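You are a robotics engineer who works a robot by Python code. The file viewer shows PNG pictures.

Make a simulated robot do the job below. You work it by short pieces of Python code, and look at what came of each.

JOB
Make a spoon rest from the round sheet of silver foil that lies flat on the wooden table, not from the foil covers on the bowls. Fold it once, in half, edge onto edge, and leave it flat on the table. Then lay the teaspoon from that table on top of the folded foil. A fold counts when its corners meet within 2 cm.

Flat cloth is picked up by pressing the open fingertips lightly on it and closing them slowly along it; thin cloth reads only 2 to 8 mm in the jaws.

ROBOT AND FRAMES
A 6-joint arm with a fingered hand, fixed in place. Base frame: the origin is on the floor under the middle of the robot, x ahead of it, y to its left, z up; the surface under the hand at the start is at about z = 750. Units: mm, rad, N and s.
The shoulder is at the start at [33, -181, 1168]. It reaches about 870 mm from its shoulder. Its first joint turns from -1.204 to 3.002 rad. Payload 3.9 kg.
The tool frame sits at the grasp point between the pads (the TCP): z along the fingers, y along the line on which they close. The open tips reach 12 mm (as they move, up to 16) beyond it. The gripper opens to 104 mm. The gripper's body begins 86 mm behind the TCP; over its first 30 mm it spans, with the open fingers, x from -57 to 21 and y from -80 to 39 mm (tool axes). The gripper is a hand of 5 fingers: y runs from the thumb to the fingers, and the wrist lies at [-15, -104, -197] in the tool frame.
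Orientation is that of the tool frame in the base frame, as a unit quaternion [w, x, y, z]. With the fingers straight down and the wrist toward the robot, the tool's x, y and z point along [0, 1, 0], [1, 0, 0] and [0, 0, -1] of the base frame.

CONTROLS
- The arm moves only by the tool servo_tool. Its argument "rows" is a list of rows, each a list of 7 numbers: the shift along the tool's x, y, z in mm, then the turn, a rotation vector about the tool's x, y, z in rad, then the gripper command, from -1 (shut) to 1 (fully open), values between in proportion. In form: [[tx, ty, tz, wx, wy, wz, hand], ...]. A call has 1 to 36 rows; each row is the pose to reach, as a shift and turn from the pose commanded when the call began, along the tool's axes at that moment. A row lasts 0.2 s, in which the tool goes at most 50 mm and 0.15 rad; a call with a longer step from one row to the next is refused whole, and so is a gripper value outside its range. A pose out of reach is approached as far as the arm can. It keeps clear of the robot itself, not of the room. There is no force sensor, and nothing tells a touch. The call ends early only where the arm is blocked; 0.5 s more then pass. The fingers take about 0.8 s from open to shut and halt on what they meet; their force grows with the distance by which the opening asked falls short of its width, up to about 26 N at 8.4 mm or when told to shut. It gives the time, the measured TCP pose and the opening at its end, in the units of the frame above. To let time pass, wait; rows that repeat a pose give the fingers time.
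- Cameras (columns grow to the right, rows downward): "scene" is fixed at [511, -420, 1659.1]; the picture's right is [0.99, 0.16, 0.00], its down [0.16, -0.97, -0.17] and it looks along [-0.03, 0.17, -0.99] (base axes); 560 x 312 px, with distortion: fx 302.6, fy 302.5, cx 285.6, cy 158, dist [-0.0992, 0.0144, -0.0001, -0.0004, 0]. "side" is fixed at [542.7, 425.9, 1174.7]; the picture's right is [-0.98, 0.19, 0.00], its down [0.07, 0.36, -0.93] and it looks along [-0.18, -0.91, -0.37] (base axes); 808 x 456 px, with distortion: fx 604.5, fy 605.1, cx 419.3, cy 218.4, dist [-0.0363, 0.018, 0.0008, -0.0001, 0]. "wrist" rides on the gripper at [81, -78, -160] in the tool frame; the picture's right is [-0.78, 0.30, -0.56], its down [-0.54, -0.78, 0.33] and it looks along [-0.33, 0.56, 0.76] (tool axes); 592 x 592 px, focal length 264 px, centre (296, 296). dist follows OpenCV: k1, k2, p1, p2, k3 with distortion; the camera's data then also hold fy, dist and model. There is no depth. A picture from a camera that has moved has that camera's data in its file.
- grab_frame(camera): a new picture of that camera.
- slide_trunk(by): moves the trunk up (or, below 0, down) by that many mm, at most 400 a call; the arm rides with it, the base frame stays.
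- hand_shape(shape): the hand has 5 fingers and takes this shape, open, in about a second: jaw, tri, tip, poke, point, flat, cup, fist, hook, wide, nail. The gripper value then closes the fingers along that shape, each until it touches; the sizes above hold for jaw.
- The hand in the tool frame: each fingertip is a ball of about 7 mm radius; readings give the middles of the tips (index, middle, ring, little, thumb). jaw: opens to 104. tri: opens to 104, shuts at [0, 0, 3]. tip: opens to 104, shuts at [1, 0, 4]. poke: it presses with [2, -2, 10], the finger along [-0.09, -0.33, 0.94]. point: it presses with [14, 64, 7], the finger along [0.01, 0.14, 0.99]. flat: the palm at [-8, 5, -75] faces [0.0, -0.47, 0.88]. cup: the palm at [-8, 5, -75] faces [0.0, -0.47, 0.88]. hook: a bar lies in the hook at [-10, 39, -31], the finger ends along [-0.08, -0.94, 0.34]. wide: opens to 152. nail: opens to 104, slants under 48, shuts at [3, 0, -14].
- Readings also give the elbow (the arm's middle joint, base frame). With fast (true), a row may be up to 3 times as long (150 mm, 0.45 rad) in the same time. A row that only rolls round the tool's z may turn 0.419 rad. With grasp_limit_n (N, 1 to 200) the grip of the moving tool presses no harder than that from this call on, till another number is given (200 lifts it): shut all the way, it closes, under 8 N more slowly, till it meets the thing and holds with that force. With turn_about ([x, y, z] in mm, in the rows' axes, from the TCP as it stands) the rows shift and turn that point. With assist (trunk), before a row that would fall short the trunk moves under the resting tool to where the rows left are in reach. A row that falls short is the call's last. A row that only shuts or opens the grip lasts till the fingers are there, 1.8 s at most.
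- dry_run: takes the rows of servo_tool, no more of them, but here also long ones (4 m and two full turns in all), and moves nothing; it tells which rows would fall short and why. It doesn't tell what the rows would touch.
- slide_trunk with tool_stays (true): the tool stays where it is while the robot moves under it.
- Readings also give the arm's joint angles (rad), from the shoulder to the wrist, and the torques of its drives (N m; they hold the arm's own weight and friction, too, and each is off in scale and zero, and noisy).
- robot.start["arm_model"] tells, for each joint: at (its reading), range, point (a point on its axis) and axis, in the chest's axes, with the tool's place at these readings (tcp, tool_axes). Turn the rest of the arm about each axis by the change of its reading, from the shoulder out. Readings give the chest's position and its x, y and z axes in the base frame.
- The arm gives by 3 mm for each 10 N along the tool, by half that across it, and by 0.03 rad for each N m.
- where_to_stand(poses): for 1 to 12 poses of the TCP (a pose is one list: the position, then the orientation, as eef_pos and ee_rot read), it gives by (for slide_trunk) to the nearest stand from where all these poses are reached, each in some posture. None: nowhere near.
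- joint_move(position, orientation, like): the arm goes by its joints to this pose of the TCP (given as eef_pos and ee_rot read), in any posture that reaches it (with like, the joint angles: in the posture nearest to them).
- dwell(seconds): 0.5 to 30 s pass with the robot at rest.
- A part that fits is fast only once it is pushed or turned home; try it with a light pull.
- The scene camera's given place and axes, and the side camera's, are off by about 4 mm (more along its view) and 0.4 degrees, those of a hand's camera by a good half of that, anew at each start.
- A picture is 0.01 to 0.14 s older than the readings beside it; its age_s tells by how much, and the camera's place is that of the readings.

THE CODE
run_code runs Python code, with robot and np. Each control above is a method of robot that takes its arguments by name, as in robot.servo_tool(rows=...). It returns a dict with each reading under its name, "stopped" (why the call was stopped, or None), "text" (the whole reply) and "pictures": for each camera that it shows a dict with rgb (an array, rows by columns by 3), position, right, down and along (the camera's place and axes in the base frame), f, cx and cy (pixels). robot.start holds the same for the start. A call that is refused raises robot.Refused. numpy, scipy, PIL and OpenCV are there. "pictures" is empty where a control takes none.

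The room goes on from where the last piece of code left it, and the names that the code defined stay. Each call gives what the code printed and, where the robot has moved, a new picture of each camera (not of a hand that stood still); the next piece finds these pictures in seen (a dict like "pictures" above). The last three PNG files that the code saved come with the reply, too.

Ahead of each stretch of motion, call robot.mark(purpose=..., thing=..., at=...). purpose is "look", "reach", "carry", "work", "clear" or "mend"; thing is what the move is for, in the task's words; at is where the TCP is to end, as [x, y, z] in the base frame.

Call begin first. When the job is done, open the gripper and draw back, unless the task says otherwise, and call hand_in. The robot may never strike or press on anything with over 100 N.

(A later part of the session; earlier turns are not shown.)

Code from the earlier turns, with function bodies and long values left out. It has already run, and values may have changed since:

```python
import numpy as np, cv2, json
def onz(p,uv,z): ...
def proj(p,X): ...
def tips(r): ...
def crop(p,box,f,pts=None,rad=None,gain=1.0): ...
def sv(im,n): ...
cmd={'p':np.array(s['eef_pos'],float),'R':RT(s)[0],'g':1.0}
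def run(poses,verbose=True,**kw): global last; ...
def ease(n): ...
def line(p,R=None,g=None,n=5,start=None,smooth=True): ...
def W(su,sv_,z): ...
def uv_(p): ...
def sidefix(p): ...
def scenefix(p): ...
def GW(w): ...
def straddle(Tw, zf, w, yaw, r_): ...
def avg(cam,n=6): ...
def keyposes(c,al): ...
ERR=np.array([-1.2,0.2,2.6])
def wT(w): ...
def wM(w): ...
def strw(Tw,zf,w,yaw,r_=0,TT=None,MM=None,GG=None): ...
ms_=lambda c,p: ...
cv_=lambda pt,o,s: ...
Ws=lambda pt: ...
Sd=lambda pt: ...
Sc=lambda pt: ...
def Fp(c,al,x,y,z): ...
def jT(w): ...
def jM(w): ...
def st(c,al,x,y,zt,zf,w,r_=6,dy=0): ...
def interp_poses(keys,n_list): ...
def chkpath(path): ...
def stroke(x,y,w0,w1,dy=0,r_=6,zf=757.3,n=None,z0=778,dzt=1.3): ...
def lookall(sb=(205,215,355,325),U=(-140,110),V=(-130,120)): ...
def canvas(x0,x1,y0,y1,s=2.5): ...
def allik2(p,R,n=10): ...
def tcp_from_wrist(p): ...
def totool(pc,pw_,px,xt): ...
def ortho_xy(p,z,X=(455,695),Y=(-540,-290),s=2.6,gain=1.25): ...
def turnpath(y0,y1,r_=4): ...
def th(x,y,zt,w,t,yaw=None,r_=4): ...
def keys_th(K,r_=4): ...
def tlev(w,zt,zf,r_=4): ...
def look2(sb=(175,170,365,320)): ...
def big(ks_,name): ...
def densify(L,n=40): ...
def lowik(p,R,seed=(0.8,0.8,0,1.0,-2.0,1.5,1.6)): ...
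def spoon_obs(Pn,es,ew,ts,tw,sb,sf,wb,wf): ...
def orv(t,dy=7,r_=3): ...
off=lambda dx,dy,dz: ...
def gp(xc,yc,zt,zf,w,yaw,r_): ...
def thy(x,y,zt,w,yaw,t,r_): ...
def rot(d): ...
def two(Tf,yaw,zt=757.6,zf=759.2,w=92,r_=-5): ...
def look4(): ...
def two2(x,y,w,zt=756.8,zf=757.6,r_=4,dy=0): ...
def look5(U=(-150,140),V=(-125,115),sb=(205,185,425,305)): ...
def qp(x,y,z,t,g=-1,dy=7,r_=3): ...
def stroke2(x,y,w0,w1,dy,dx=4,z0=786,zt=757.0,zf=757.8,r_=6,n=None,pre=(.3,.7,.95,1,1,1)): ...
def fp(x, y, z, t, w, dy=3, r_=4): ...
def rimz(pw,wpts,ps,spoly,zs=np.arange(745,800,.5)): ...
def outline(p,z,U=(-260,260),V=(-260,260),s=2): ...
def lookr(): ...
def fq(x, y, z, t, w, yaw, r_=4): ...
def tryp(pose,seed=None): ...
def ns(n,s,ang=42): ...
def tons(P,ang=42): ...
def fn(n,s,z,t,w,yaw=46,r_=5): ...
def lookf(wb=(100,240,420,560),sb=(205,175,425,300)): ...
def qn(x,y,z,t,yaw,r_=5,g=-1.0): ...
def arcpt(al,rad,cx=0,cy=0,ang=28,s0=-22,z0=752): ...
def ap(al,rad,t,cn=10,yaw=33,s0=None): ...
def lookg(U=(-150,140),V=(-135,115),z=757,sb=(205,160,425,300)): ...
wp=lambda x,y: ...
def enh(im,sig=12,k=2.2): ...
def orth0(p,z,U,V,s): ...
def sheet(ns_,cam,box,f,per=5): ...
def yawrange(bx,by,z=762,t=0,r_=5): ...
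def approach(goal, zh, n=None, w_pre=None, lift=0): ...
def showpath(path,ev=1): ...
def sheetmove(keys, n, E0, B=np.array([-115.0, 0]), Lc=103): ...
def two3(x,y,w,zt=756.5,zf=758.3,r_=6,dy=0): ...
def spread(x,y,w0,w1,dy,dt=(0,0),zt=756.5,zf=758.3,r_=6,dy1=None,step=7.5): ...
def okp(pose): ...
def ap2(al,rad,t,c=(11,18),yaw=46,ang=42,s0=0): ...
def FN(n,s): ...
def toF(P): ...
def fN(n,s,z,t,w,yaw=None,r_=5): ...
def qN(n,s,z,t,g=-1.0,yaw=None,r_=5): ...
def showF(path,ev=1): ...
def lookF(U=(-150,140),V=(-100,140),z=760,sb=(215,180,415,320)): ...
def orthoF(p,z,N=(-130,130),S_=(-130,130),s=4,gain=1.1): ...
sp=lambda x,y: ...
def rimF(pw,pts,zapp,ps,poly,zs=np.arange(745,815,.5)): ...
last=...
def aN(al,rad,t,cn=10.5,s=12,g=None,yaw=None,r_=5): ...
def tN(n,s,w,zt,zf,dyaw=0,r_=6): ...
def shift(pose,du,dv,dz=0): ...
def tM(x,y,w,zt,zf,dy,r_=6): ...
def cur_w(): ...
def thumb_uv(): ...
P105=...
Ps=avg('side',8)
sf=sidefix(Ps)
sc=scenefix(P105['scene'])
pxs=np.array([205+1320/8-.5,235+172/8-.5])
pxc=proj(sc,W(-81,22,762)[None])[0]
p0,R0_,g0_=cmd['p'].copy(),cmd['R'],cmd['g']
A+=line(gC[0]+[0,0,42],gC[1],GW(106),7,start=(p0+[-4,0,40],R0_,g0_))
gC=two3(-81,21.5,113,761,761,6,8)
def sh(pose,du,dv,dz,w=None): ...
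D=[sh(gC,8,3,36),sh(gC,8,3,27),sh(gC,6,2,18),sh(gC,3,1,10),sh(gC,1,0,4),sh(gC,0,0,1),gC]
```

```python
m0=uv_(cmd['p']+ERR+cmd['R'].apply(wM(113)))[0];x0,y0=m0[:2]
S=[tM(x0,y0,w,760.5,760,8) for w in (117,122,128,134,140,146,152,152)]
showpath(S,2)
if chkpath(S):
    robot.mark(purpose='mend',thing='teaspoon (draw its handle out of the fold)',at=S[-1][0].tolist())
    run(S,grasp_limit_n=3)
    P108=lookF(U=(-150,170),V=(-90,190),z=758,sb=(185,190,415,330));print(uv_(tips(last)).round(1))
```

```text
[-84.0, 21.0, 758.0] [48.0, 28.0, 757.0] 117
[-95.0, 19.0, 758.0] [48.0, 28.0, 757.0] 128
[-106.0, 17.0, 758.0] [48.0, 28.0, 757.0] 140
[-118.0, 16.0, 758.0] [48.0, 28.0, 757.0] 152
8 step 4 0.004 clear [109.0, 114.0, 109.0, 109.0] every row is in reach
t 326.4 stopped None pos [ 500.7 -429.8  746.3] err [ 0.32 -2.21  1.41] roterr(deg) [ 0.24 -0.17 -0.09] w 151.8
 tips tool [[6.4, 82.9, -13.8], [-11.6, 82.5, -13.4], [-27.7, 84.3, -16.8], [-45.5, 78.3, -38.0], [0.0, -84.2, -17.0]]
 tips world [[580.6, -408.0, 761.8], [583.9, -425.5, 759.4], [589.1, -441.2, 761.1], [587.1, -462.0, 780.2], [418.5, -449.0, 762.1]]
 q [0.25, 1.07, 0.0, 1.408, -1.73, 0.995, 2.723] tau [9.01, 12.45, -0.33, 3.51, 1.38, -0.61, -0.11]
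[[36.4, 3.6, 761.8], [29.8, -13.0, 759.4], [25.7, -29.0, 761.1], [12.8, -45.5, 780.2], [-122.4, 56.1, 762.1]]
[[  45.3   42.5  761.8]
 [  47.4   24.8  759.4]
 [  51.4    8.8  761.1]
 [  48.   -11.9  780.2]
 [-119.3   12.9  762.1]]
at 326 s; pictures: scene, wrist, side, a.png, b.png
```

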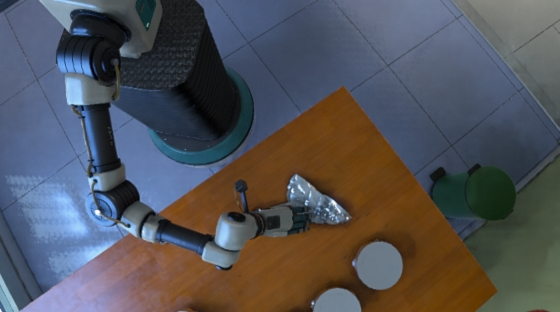

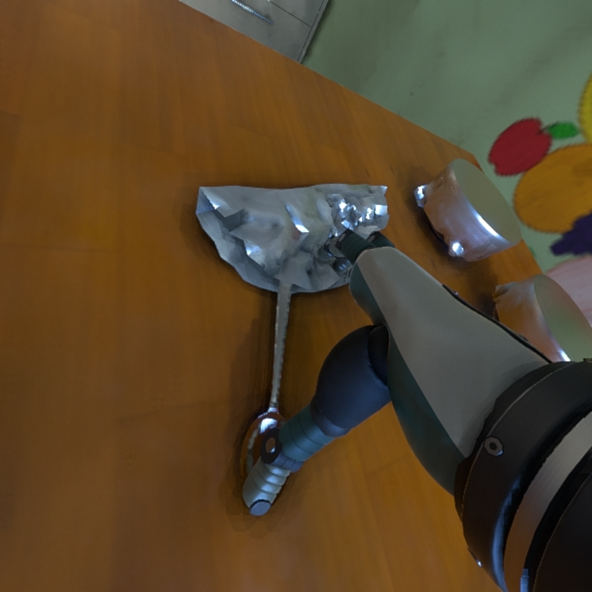

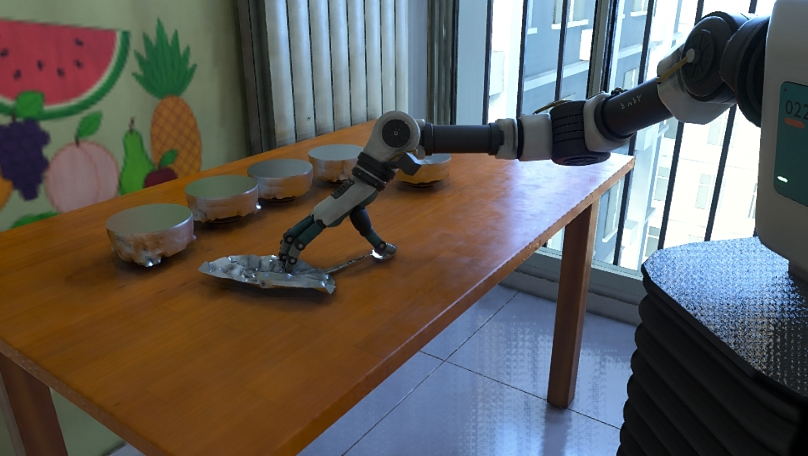

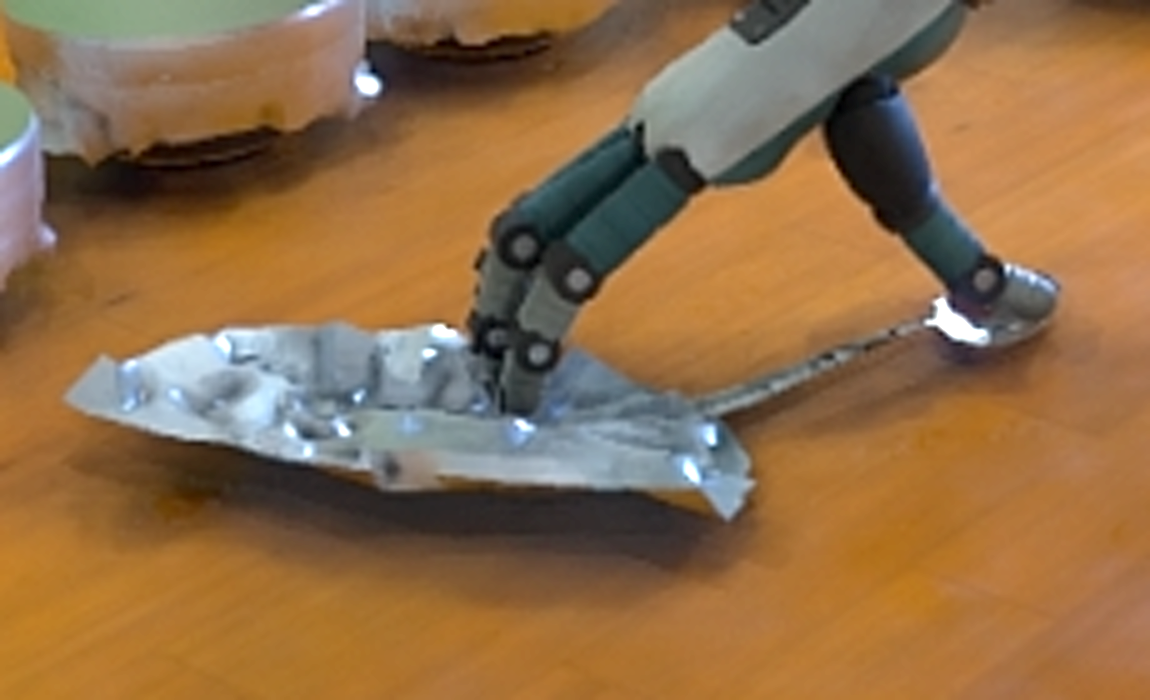

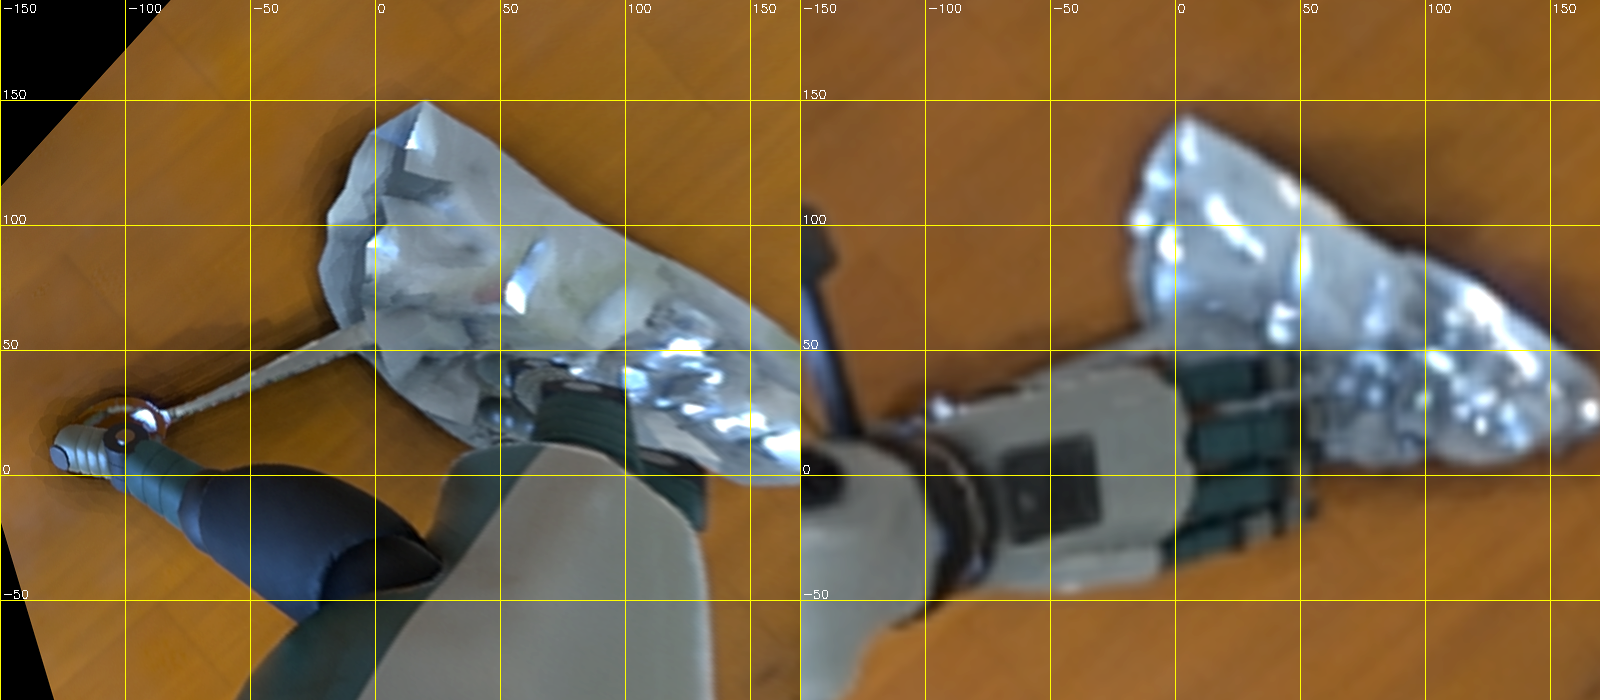

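```python
Pw=avg('wrist',8);Ps=avg('side',8)
sv(crop(Pw,(220,220,350,340),9,gain=1.3),'e')
sv(crop(sidefix(Ps),(280,225,410,300),11,None,7,1.6),'f')
```

```text
at 326 s; pictures: e.png, f.png
```

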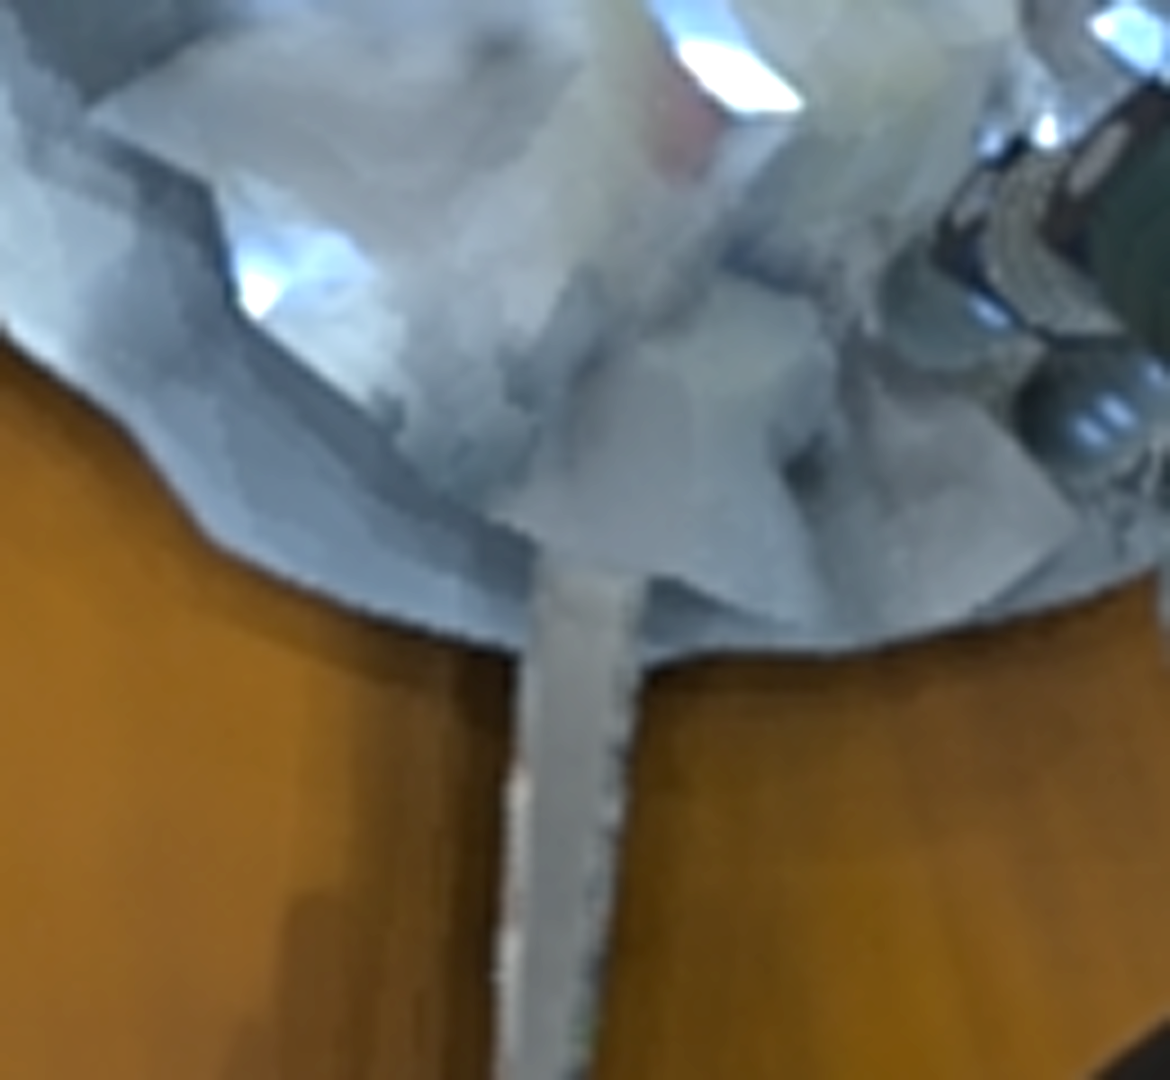

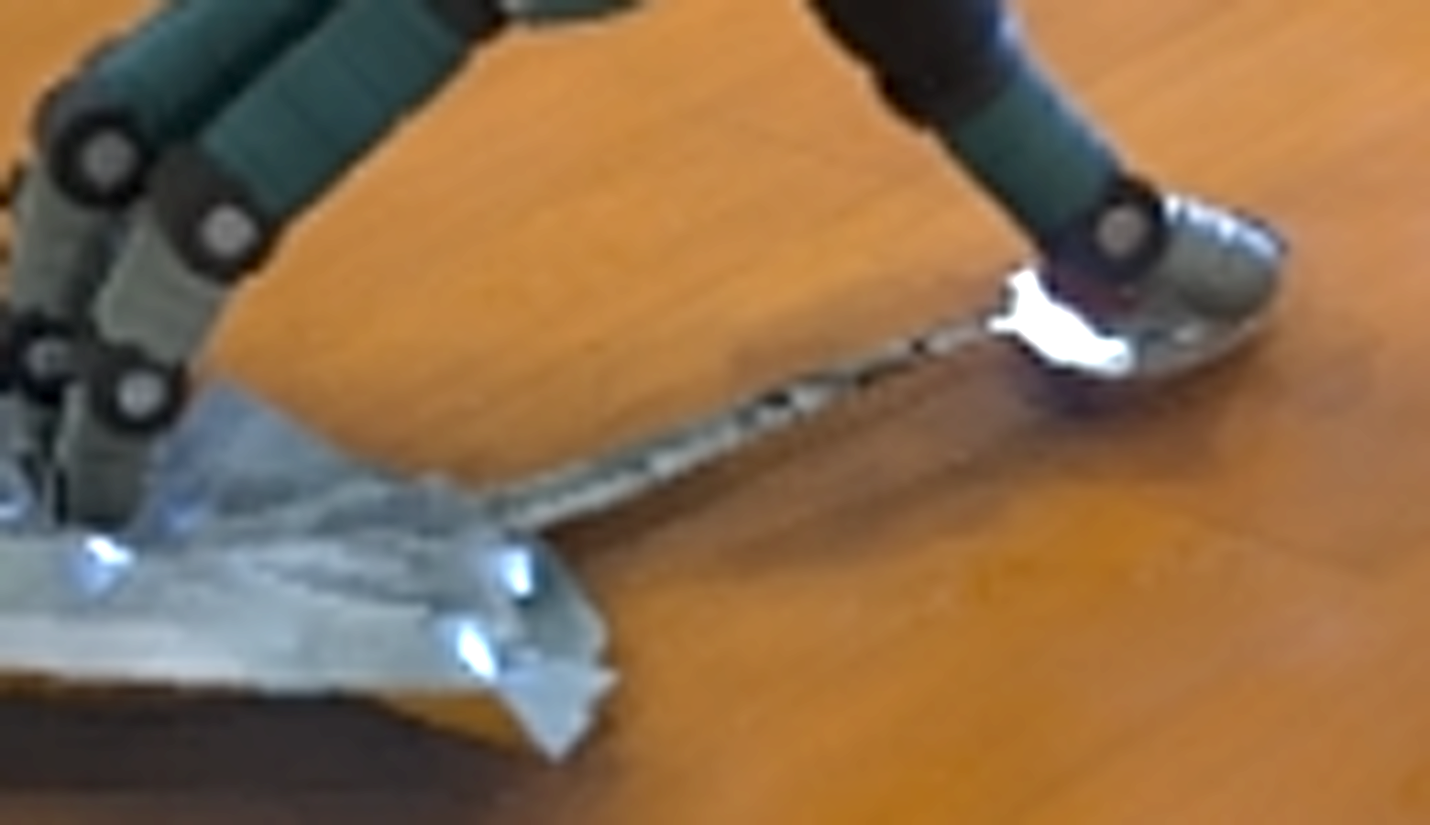

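```python
L_=[tM(x0,y0,152,zt,760,8) for zt in (766,778,790)]
ang=np.radians(28)
Dg=[tM(x0+L*np.cos(ang),y0+L*np.sin(ang),152,792,760,8) for L in (3,8,14,20,26,32,36)]
showpath(L_+Dg,3)
if chkpath(L_+Dg):
    robot.mark(purpose='work',thing='folded foil (slide it off the spoon handle)',at=Dg[-1][0].tolist())
    run(L_+Dg,grasp_limit_n=3)
    P109=lookF(U=(-130,230),V=(-70,210),z=758,sb=(175,190,415,330));print(uv_(tips(last)).round(1))
```

```text
[-118.0, 16.0, 763.0] [48.0, 28.0, 757.0] 152
[-113.0, 18.0, 789.0] [50.0, 29.0, 757.0] 152
[-98.0, 26.0, 789.0] [65.0, 37.0, 757.0] 152
[-83.0, 33.0, 789.0] [79.0, 45.0, 757.0] 152
10 step 6 0.073 clear [116.0, 106.0, 97.0, 91.0, 91.0] every row is in reach
t 328.8 stopped None pos [ 528.4 -408.1  762.8] err [-1.66  0.6   1.96] roterr(deg) [ 0.39  0.02 -0.23] w 151.5
 tips tool [[6.4, 82.9, -13.8], [-11.6, 82.5, -13.4], [-27.7, 84.3, -16.8], [-45.5, 78.3, -38.0], [-0.1, -83.1, -14.2]]
 tips world [[609.8, -386.1, 762.1], [612.6, -403.7, 759.8], [618.0, -419.4, 761.0], [619.7, -439.5, 780.9], [451.2, -426.0, 791.6]]
 q [0.595, 0.857, 0.0, 1.302, -2.087, 1.417, 2.782] tau [12.47, 9.68, -0.34, 5.51, 1.29, -0.53, -0.07]
[[72.7, 6.3, 762.1], [65.6, -10.1, 759.8], [61.8, -26.1, 761.0], [52.4, -44.0, 780.9], [-82.4, 57.9, 791.6]]
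[[ 75.9  62.3 762.1]
 [ 77.5  44.5 759.8]
 [ 81.8  28.5 761. ]
 [ 82.1   8.3 780.9]
 [-85.1  33.5 791.6]]
at 329 s; pictures: scene, wrist, side, a.png, b.png
```

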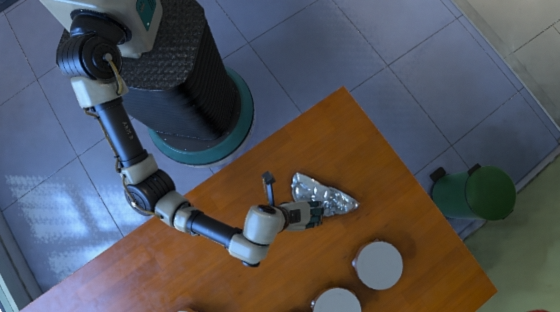

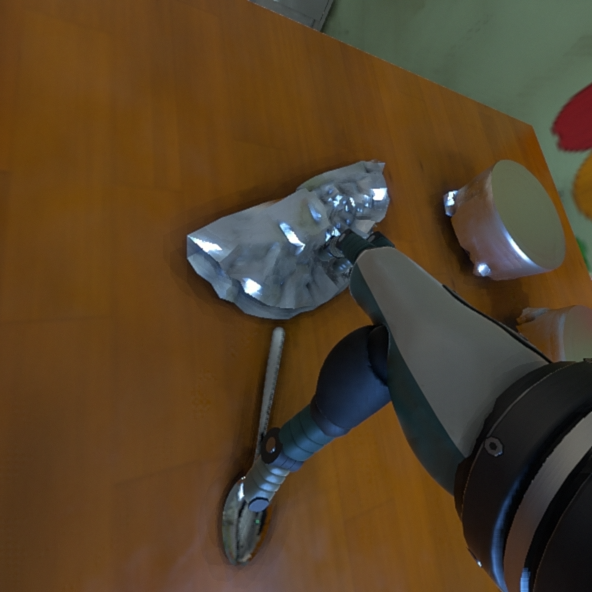

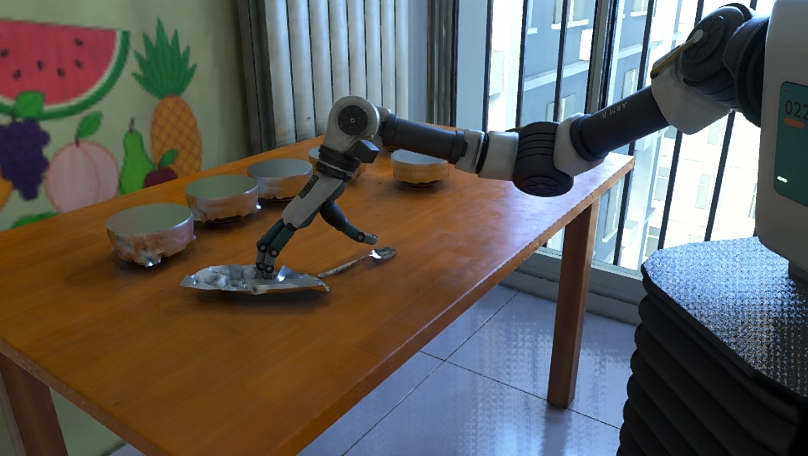

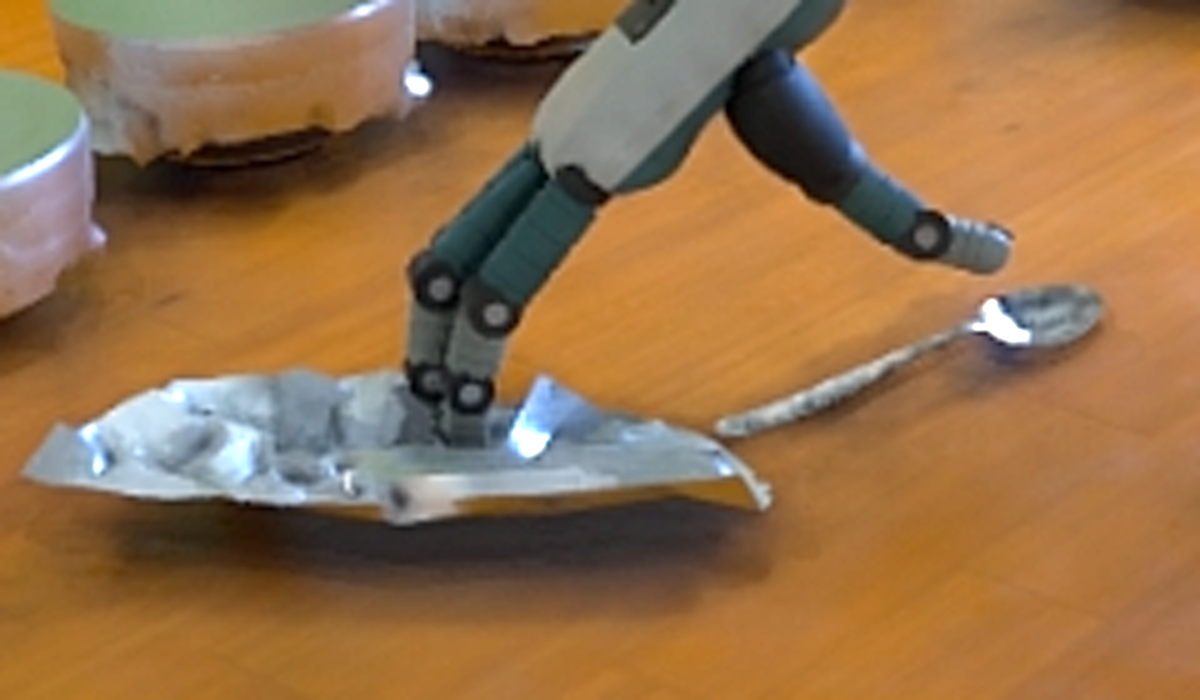

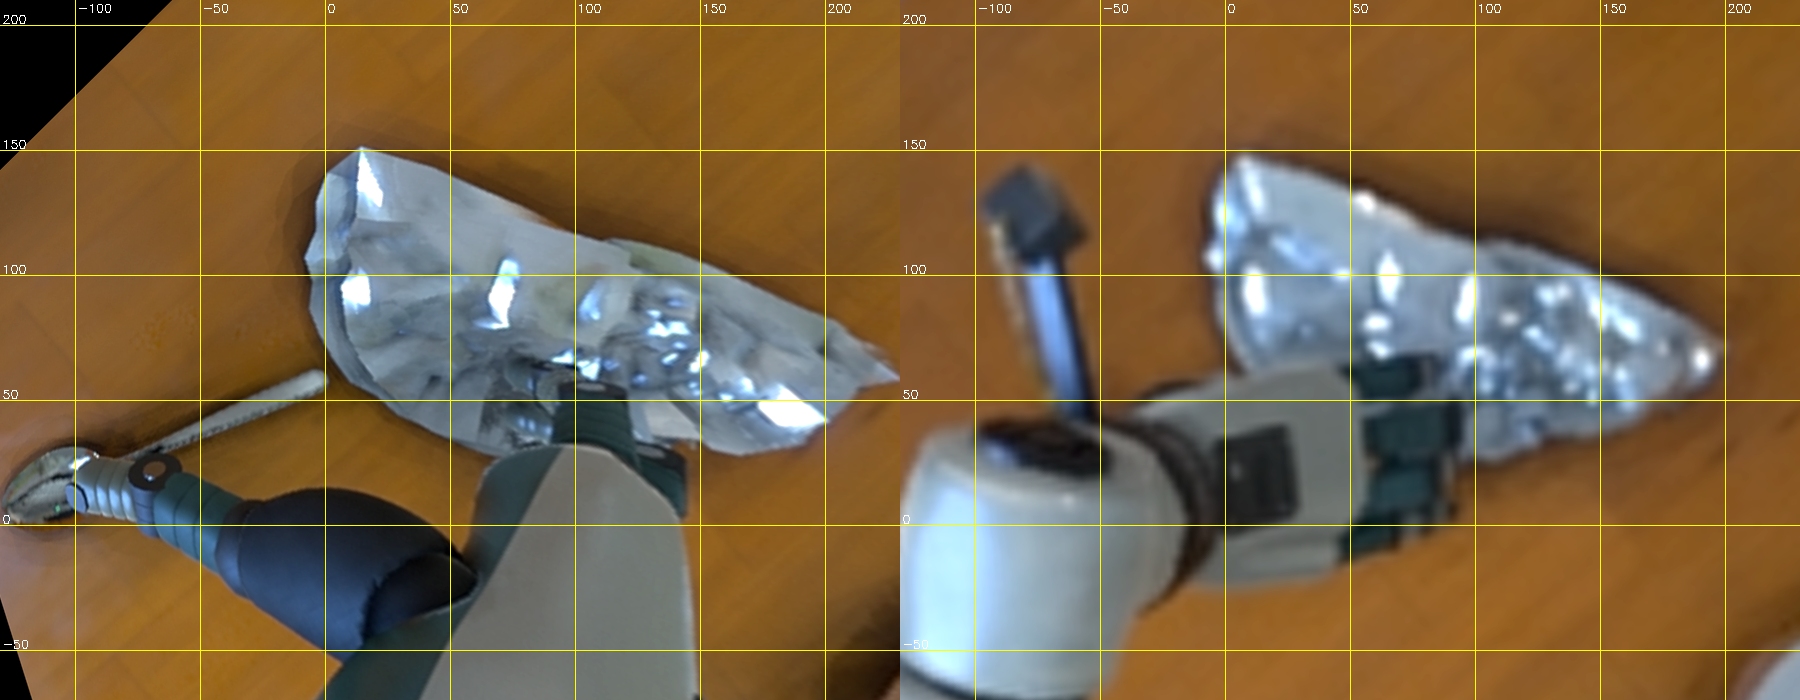

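```python
CF=np.array([103.,109.]);AN=68.
for dyw in (0,-8,-14):
    g=tN(-68,10,36,761,761,dyw);showpath([g]);print(dyw,okp(g),okp((g[0]+[0,0,45],g[1],g[2])))
g1=tN(-68,12,36,761,761,-8)
p0,R0_,g0_=cmd['p'].copy(),cmd['R'],cmd['g']
up=[(p0+[0,0,10],R0_,g0_),(p0+[0,0,30],R0_,g0_)]
A=up+line(g1[0]+[0,0,52],g1[1],GW(32),10,start=(p0+[0,0,48],R0_,g0_))
showpath(A,2);chkpath(A)
```

```text
[69.0, 49.0, 758.0] [99.0, 92.0, 758.0] 36
0 (9.8, np.float64(0.04), 0.0, 129) (4.4, np.float64(0.04), 0.01, 171)
[69.0, 49.0, 758.0] [104.0, 87.0, 758.0] 36
-8 (2.5, np.float64(0.03), 0.0, 124) (0.0, np.float64(0.27), 0.23, 167)
[69.0, 49.0, 758.0] [108.0, 84.0, 758.0] 36
-14 (0.0, np.float64(0.28), 0.24, 121) (0.0, np.float64(0.43), 0.36, 162)
[-83.0, 33.0, 799.0] [79.0, 45.0, 767.0] 152
[-80.0, 32.0, 835.0] [80.0, 47.0, 805.0] 149
[-52.0, 28.0, 824.0] [83.0, 63.0, 803.0] 126
[-7.0, 29.0, 813.0] [87.0, 79.0, 803.0] 92
[38.0, 39.0, 810.0] [94.0, 86.0, 808.0] 58
[65.0, 50.0, 810.0] [100.0, 87.0, 810.0] 35
12 step 20 0.138 clear [95.0, 106.0, 114.0, 158.0, 174.0] every row is in reach
at 329 s; pictures: scene, wrist, side
```

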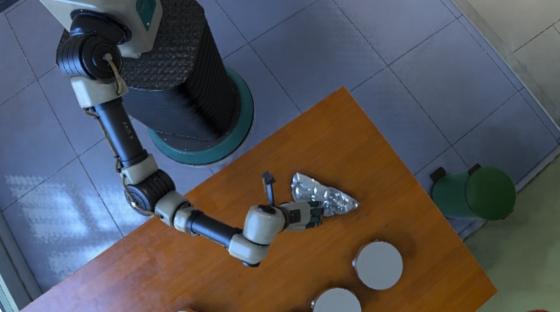

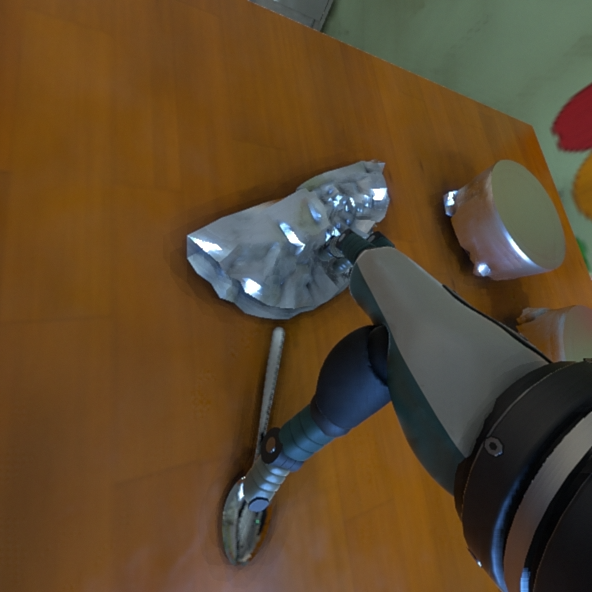

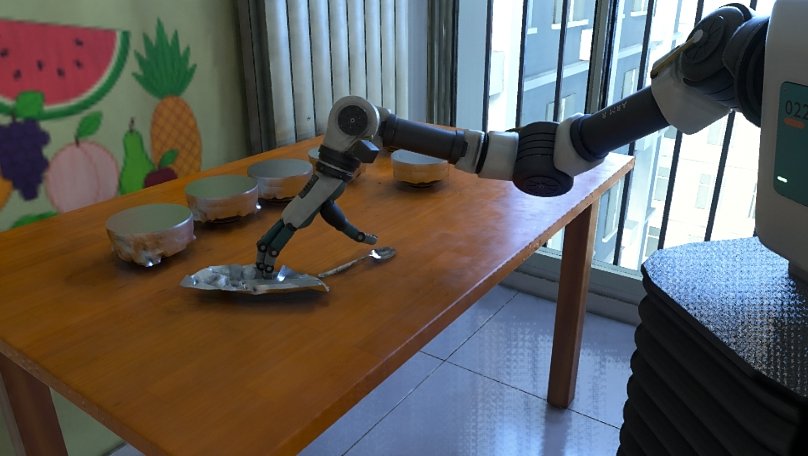

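```python
g1=tN(-66,38,36,761,761,-6);showpath([g1]);print(okp(g1))
A=up+line(g1[0]+[0,0,50],g1[1],GW(30),10,start=(p0+[0,0,48],R0_,g0_))
if chkpath(A):
    robot.mark(purpose='reach',thing='folded foil (press it flat)',at=g1[0].tolist())
    run(A,grasp_limit_n=200)
    P110=lookF(U=(-80,230),V=(-40,210),z=760,sb=(175,200,415,330));print(uv_(tips(last)).round(1))
```

```text
[44.0, 62.0, 758.0] [78.0, 101.0, 758.0] 36
(0.0, np.float64(0.53), 0.32, 121)
12 step 20 0.143 clear [95.0, 106.0, 108.0, 133.0, 146.0] every row is in reach
t 331.9 stopped None pos [ 588.7 -367.7  815.4] err [-0.35 -1.7   3.05] roterr(deg) [ 0.11 -0.04  0.29] w 35.3
 tips tool [[6.5, 23.7, 4.0], [-10.8, 22.9, 3.4], [-27.5, 23.1, -0.2], [-43.0, 27.6, -11.9], [0.1, -26.8, 2.7]]
 tips world [[592.0, -343.1, 813.1], [607.5, -350.8, 811.8], [623.1, -357.5, 813.7], [640.0, -360.4, 823.9], [577.6, -392.0, 811.6]]
 q [1.121, 0.623, 0.0, 0.653, -2.1, 1.791, 1.656] tau [16.94, 4.98, -0.34, 7.09, 1.59, -0.05, -0.04]
[[-18.1, 37.8, 813.1], [-20.6, 20.7, 811.8], [-22.1, 3.8, 813.7], [-19.7, -13.1, 823.9], [-69.0, 36.4, 811.6]]
[[ 61.1 106.4 813.1]
 [ 76.1  97.7 811.8]
 [ 91.2  89.9 813.7]
 [107.8  85.8 823.9]
 [ 43.4  58.7 811.6]]
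at 332 s; pictures: scene, wrist, side, a.png, b.png
```

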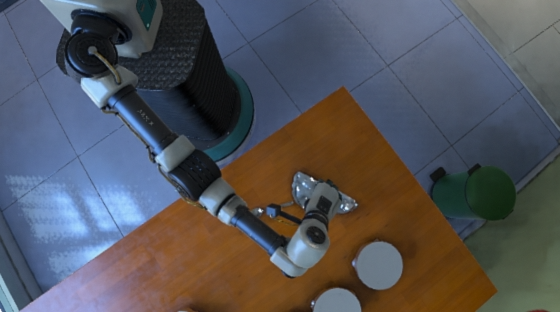

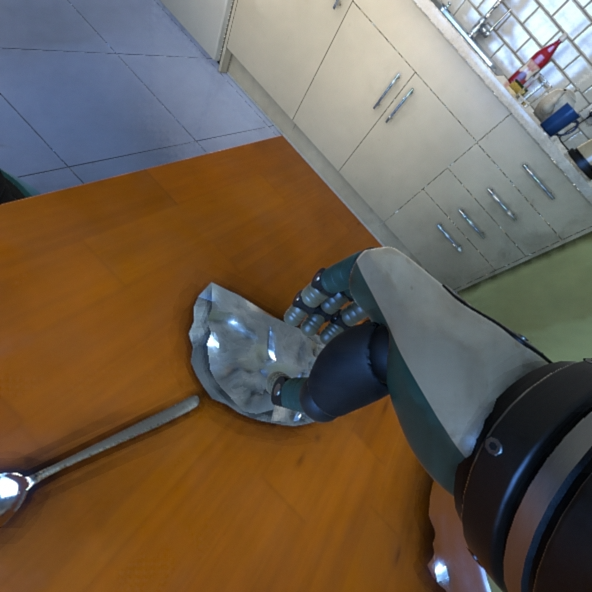

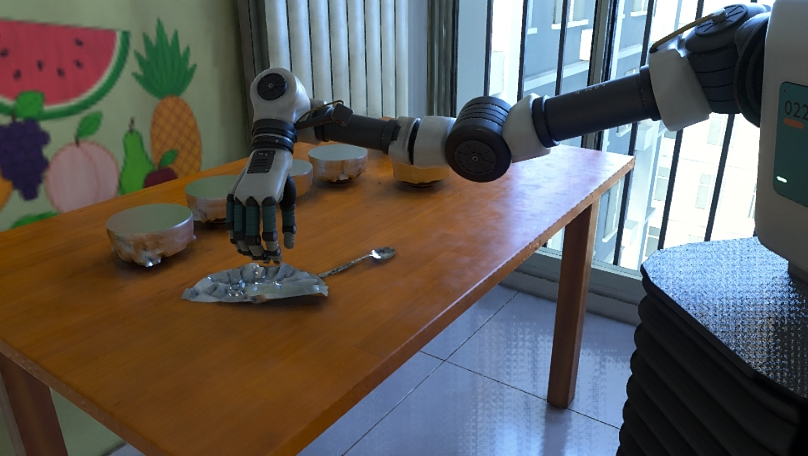

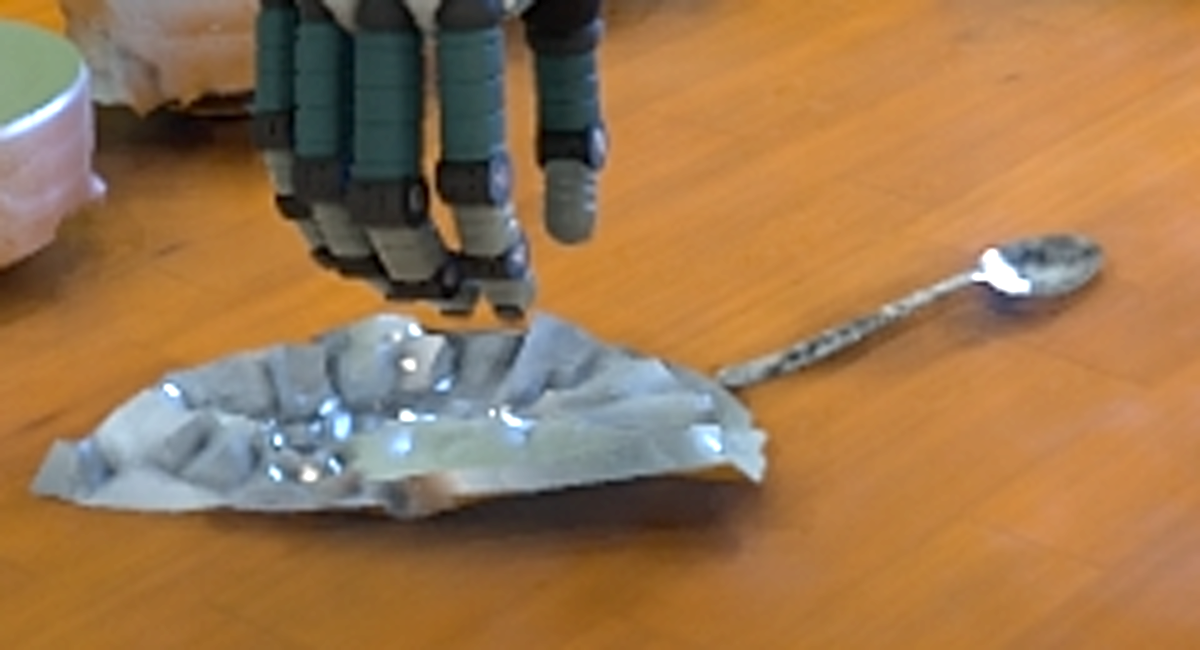

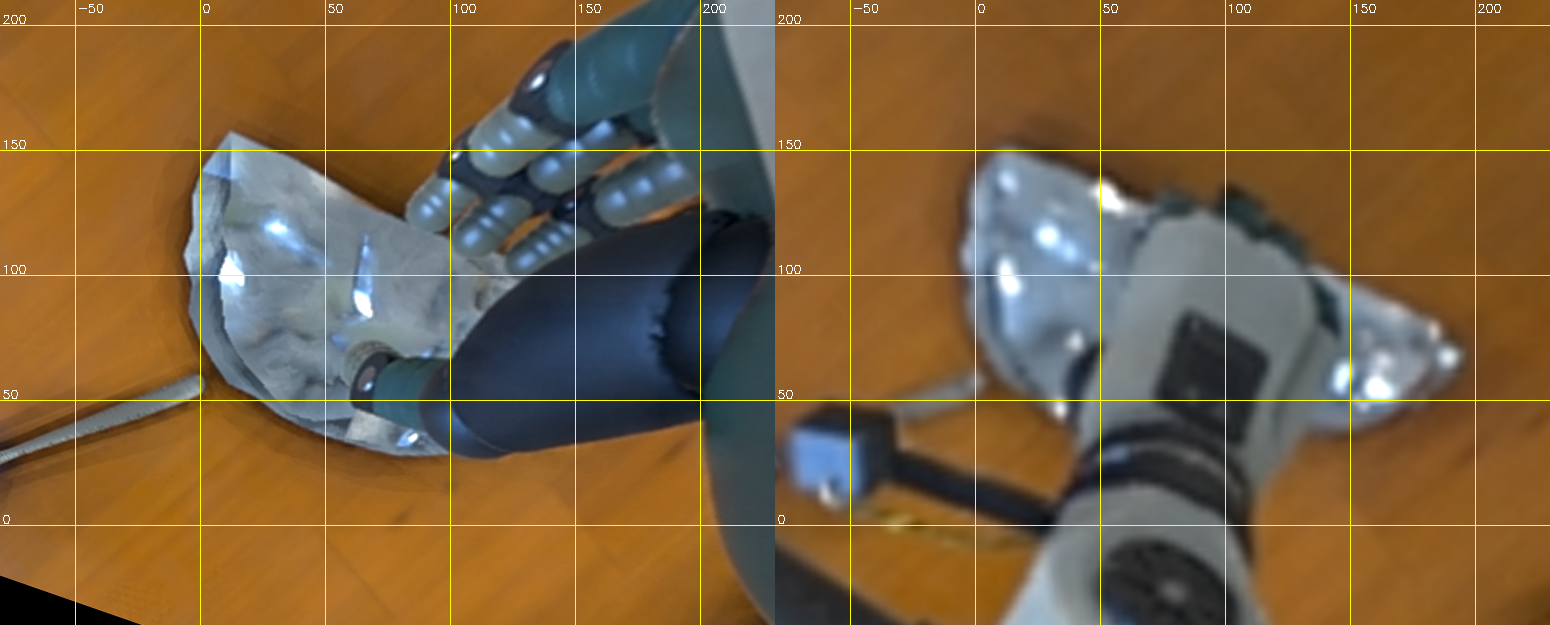

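```python
CF=np.array([103.,110.]);AN=65.5
def mN(n,s,w,zt,zf,dyaw=0,r_=6):
    x,y=FN(n,s);return tM(x,y,w,zt,zf,AN+dyaw,r_)
D=[mN(-19,22,w,z+1,z,-3) for w,z in ((35,800),(35,788),(35,778),(35,770),(35,765),(35,762))]+[mN(-19,22,w,762.5,761,-3) for w in (39,43,47)]
showF(D,2)
if chkpath(D):
    robot.mark(purpose='work',thing='folded foil (press it flat)',at=D[-1][0].tolist())
    run(D,grasp_limit_n=2)
    P111=lookF(U=(-80,230),V=(-40,210),z=757,sb=(175,200,415,330))
```

```text
[-68.0, 35.0, 798.0] [-19.0, 21.0, 797.0] 35
[-68.0, 35.0, 776.0] [-19.0, 21.0, 775.0] 35
[-68.0, 35.0, 763.0] [-19.0, 21.0, 762.0] 35
[-72.0, 35.0, 760.0] [-19.0, 21.0, 758.0] 39
[-79.0, 35.0, 760.0] [-19.0, 21.0, 758.0] 47
9 step 12 0.021 clear [142.0, 129.0, 126.0, 127.0] every row is in reach
t 334.1 stopped None pos [ 585.3 -371.6  764.7] err [-0.19 -0.94  1.6 ] roterr(deg) [0.34 0.23 0.13] w 45.9
 tips tool [[5.6, 30.2, 4.6], [-10.9, 30.9, 3.9], [-27.4, 31.5, -0.6], [-42.7, 32.1, -12.0], [0.0, -31.1, 3.0]]
 tips world [[591.7, -341.4, 761.1], [607.1, -347.3, 760.0], [622.9, -353.5, 762.6], [638.2, -359.6, 772.3], [572.7, -400.0, 761.4]]
 q [1.093, 0.602, 0.0, 0.555, -2.147, 1.714, 1.56] tau [16.93, 5.85, -0.32, 7.15, 1.67, 0.13, -0.06]
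[[-19.1, 37.4, 761.1], [-19.3, 20.9, 760.0], [-19.5, 4.0, 762.6], [-19.9, -12.4, 772.3], [-80.7, 34.8, 761.4]]
at 334 s; pictures: scene, wrist, side, a.png, b.png
```

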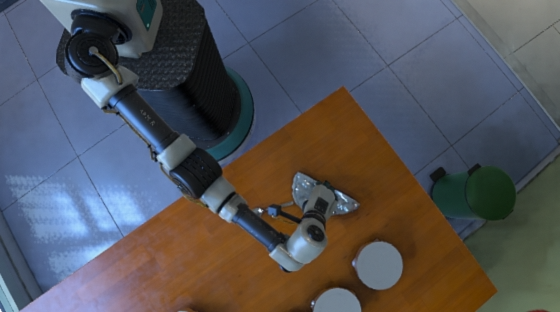

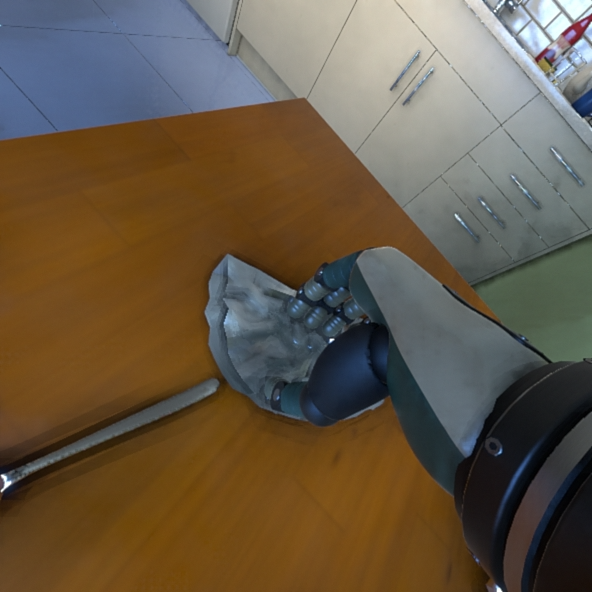

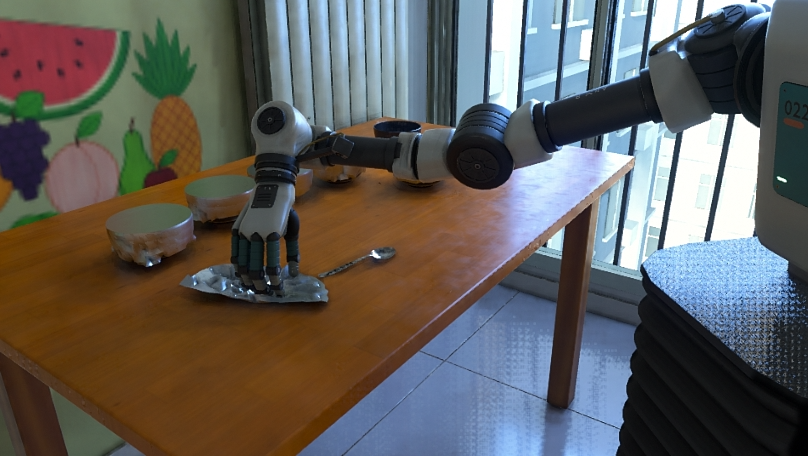

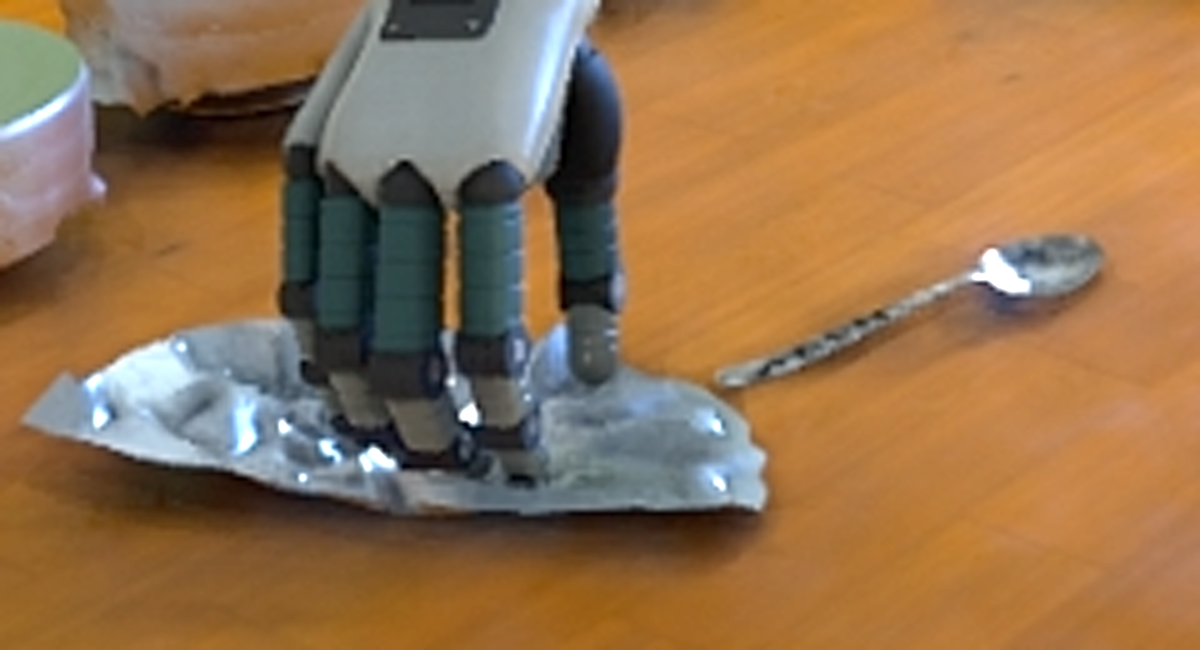

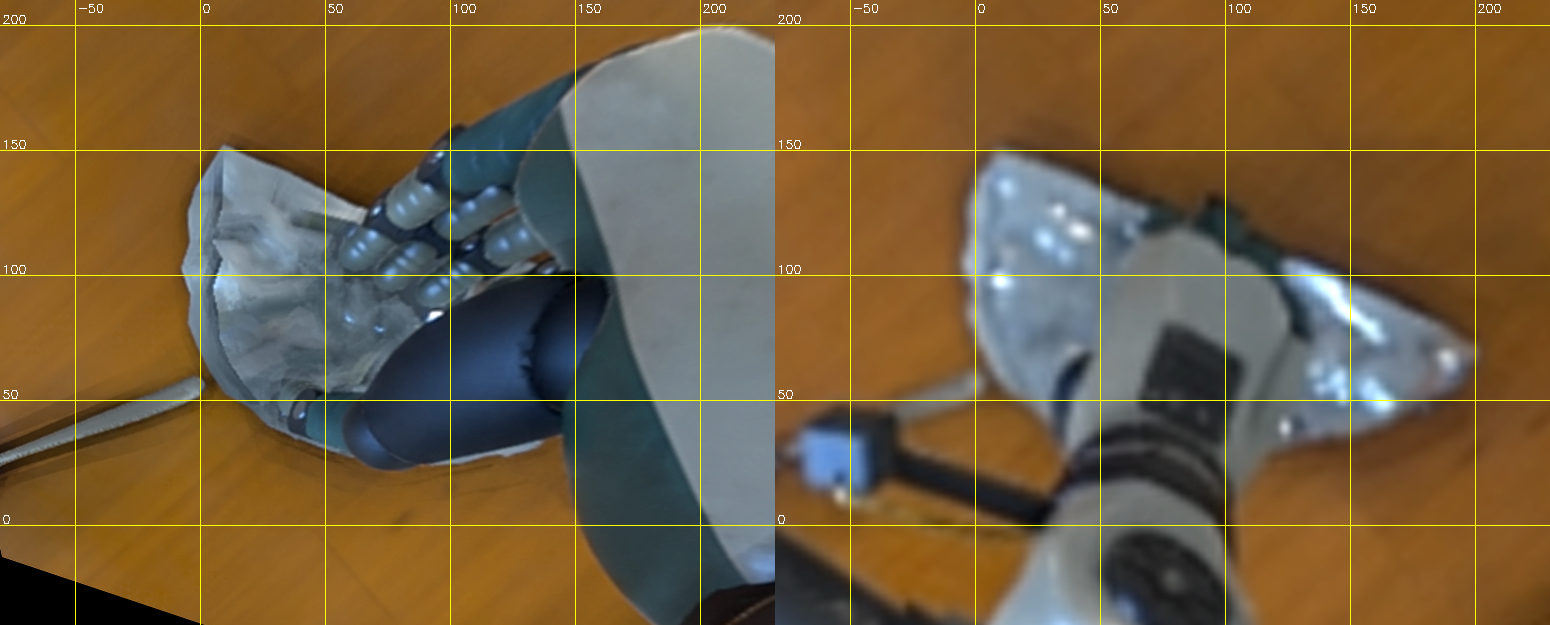

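```python
CF0_,AN0_=CF.copy(),AN
CFt,ANt=np.array([60.,160.]),35.
Dg=[]
for k in ease(16):
    CF=np.array([CF0_[0]+(CFt[0]-CF0_[0])*k**1.3,CF0_[1]+(CFt[1]-CF0_[1])*k]);AN=AN0_+(ANt-AN0_)*k
    Dg.append(mN(-19,22,47,760.8,760.2,-3))
showpath(Dg,3)
if chkpath(Dg):
    robot.mark(purpose='work',thing='folded foil (slide it clear of the spoon)',at=Dg[-1][0].tolist())
    run(Dg,grasp_limit_n=2)
    P112=lookF(U=(-80,200),V=(20,270),z=757,sb=(195,220,415,350))
```

```text
[37.0, 53.0, 758.0] [76.0, 102.0, 758.0] 47
[30.0, 66.0, 758.0] [72.0, 112.0, 758.0] 47
[14.0, 88.0, 758.0] [62.0, 128.0, 758.0] 47
[-4.0, 114.0, 758.0] [49.0, 146.0, 758.0] 47
[-19.0, 135.0, 758.0] [38.0, 161.0, 758.0] 47
[-25.0, 144.0, 758.0] [33.0, 167.0, 758.0] 47
16 step 9 0.05 clear [124.0, 108.0, 82.0, 64.0, 56.0, 53.0, 53.0] every row is in reach
t 337.8 stopped None pos [ 526.7 -294.1  762.6] err [-1.97  0.06  0.75] roterr(deg) [0.16 0.23 0.35] w 46.3
 tips tool [[6.0, 30.9, 3.5], [-10.9, 30.9, 3.9], [-27.4, 31.5, -0.6], [-42.7, 32.1, -12.0], [0.0, -31.1, 3.0]]
 tips world [[547.9, -270.6, 760.4], [557.8, -284.1, 758.2], [568.3, -297.4, 760.9], [578.4, -310.4, 770.5], [501.5, -312.2, 759.0]]
 q [0.518, 0.723, 0.0, 1.473, -1.951, 1.381, 2.496] tau [11.37, 8.1, -0.24, 5.61, 1.47, -0.51, -0.14]
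[[-18.5, 39.5, 760.4], [-19.2, 22.8, 758.2], [-19.5, 5.9, 760.9], [-19.8, -10.6, 770.5], [-80.7, 36.4, 759.0]]
at 338 s; pictures: scene, wrist, side, a.png, b.png
```

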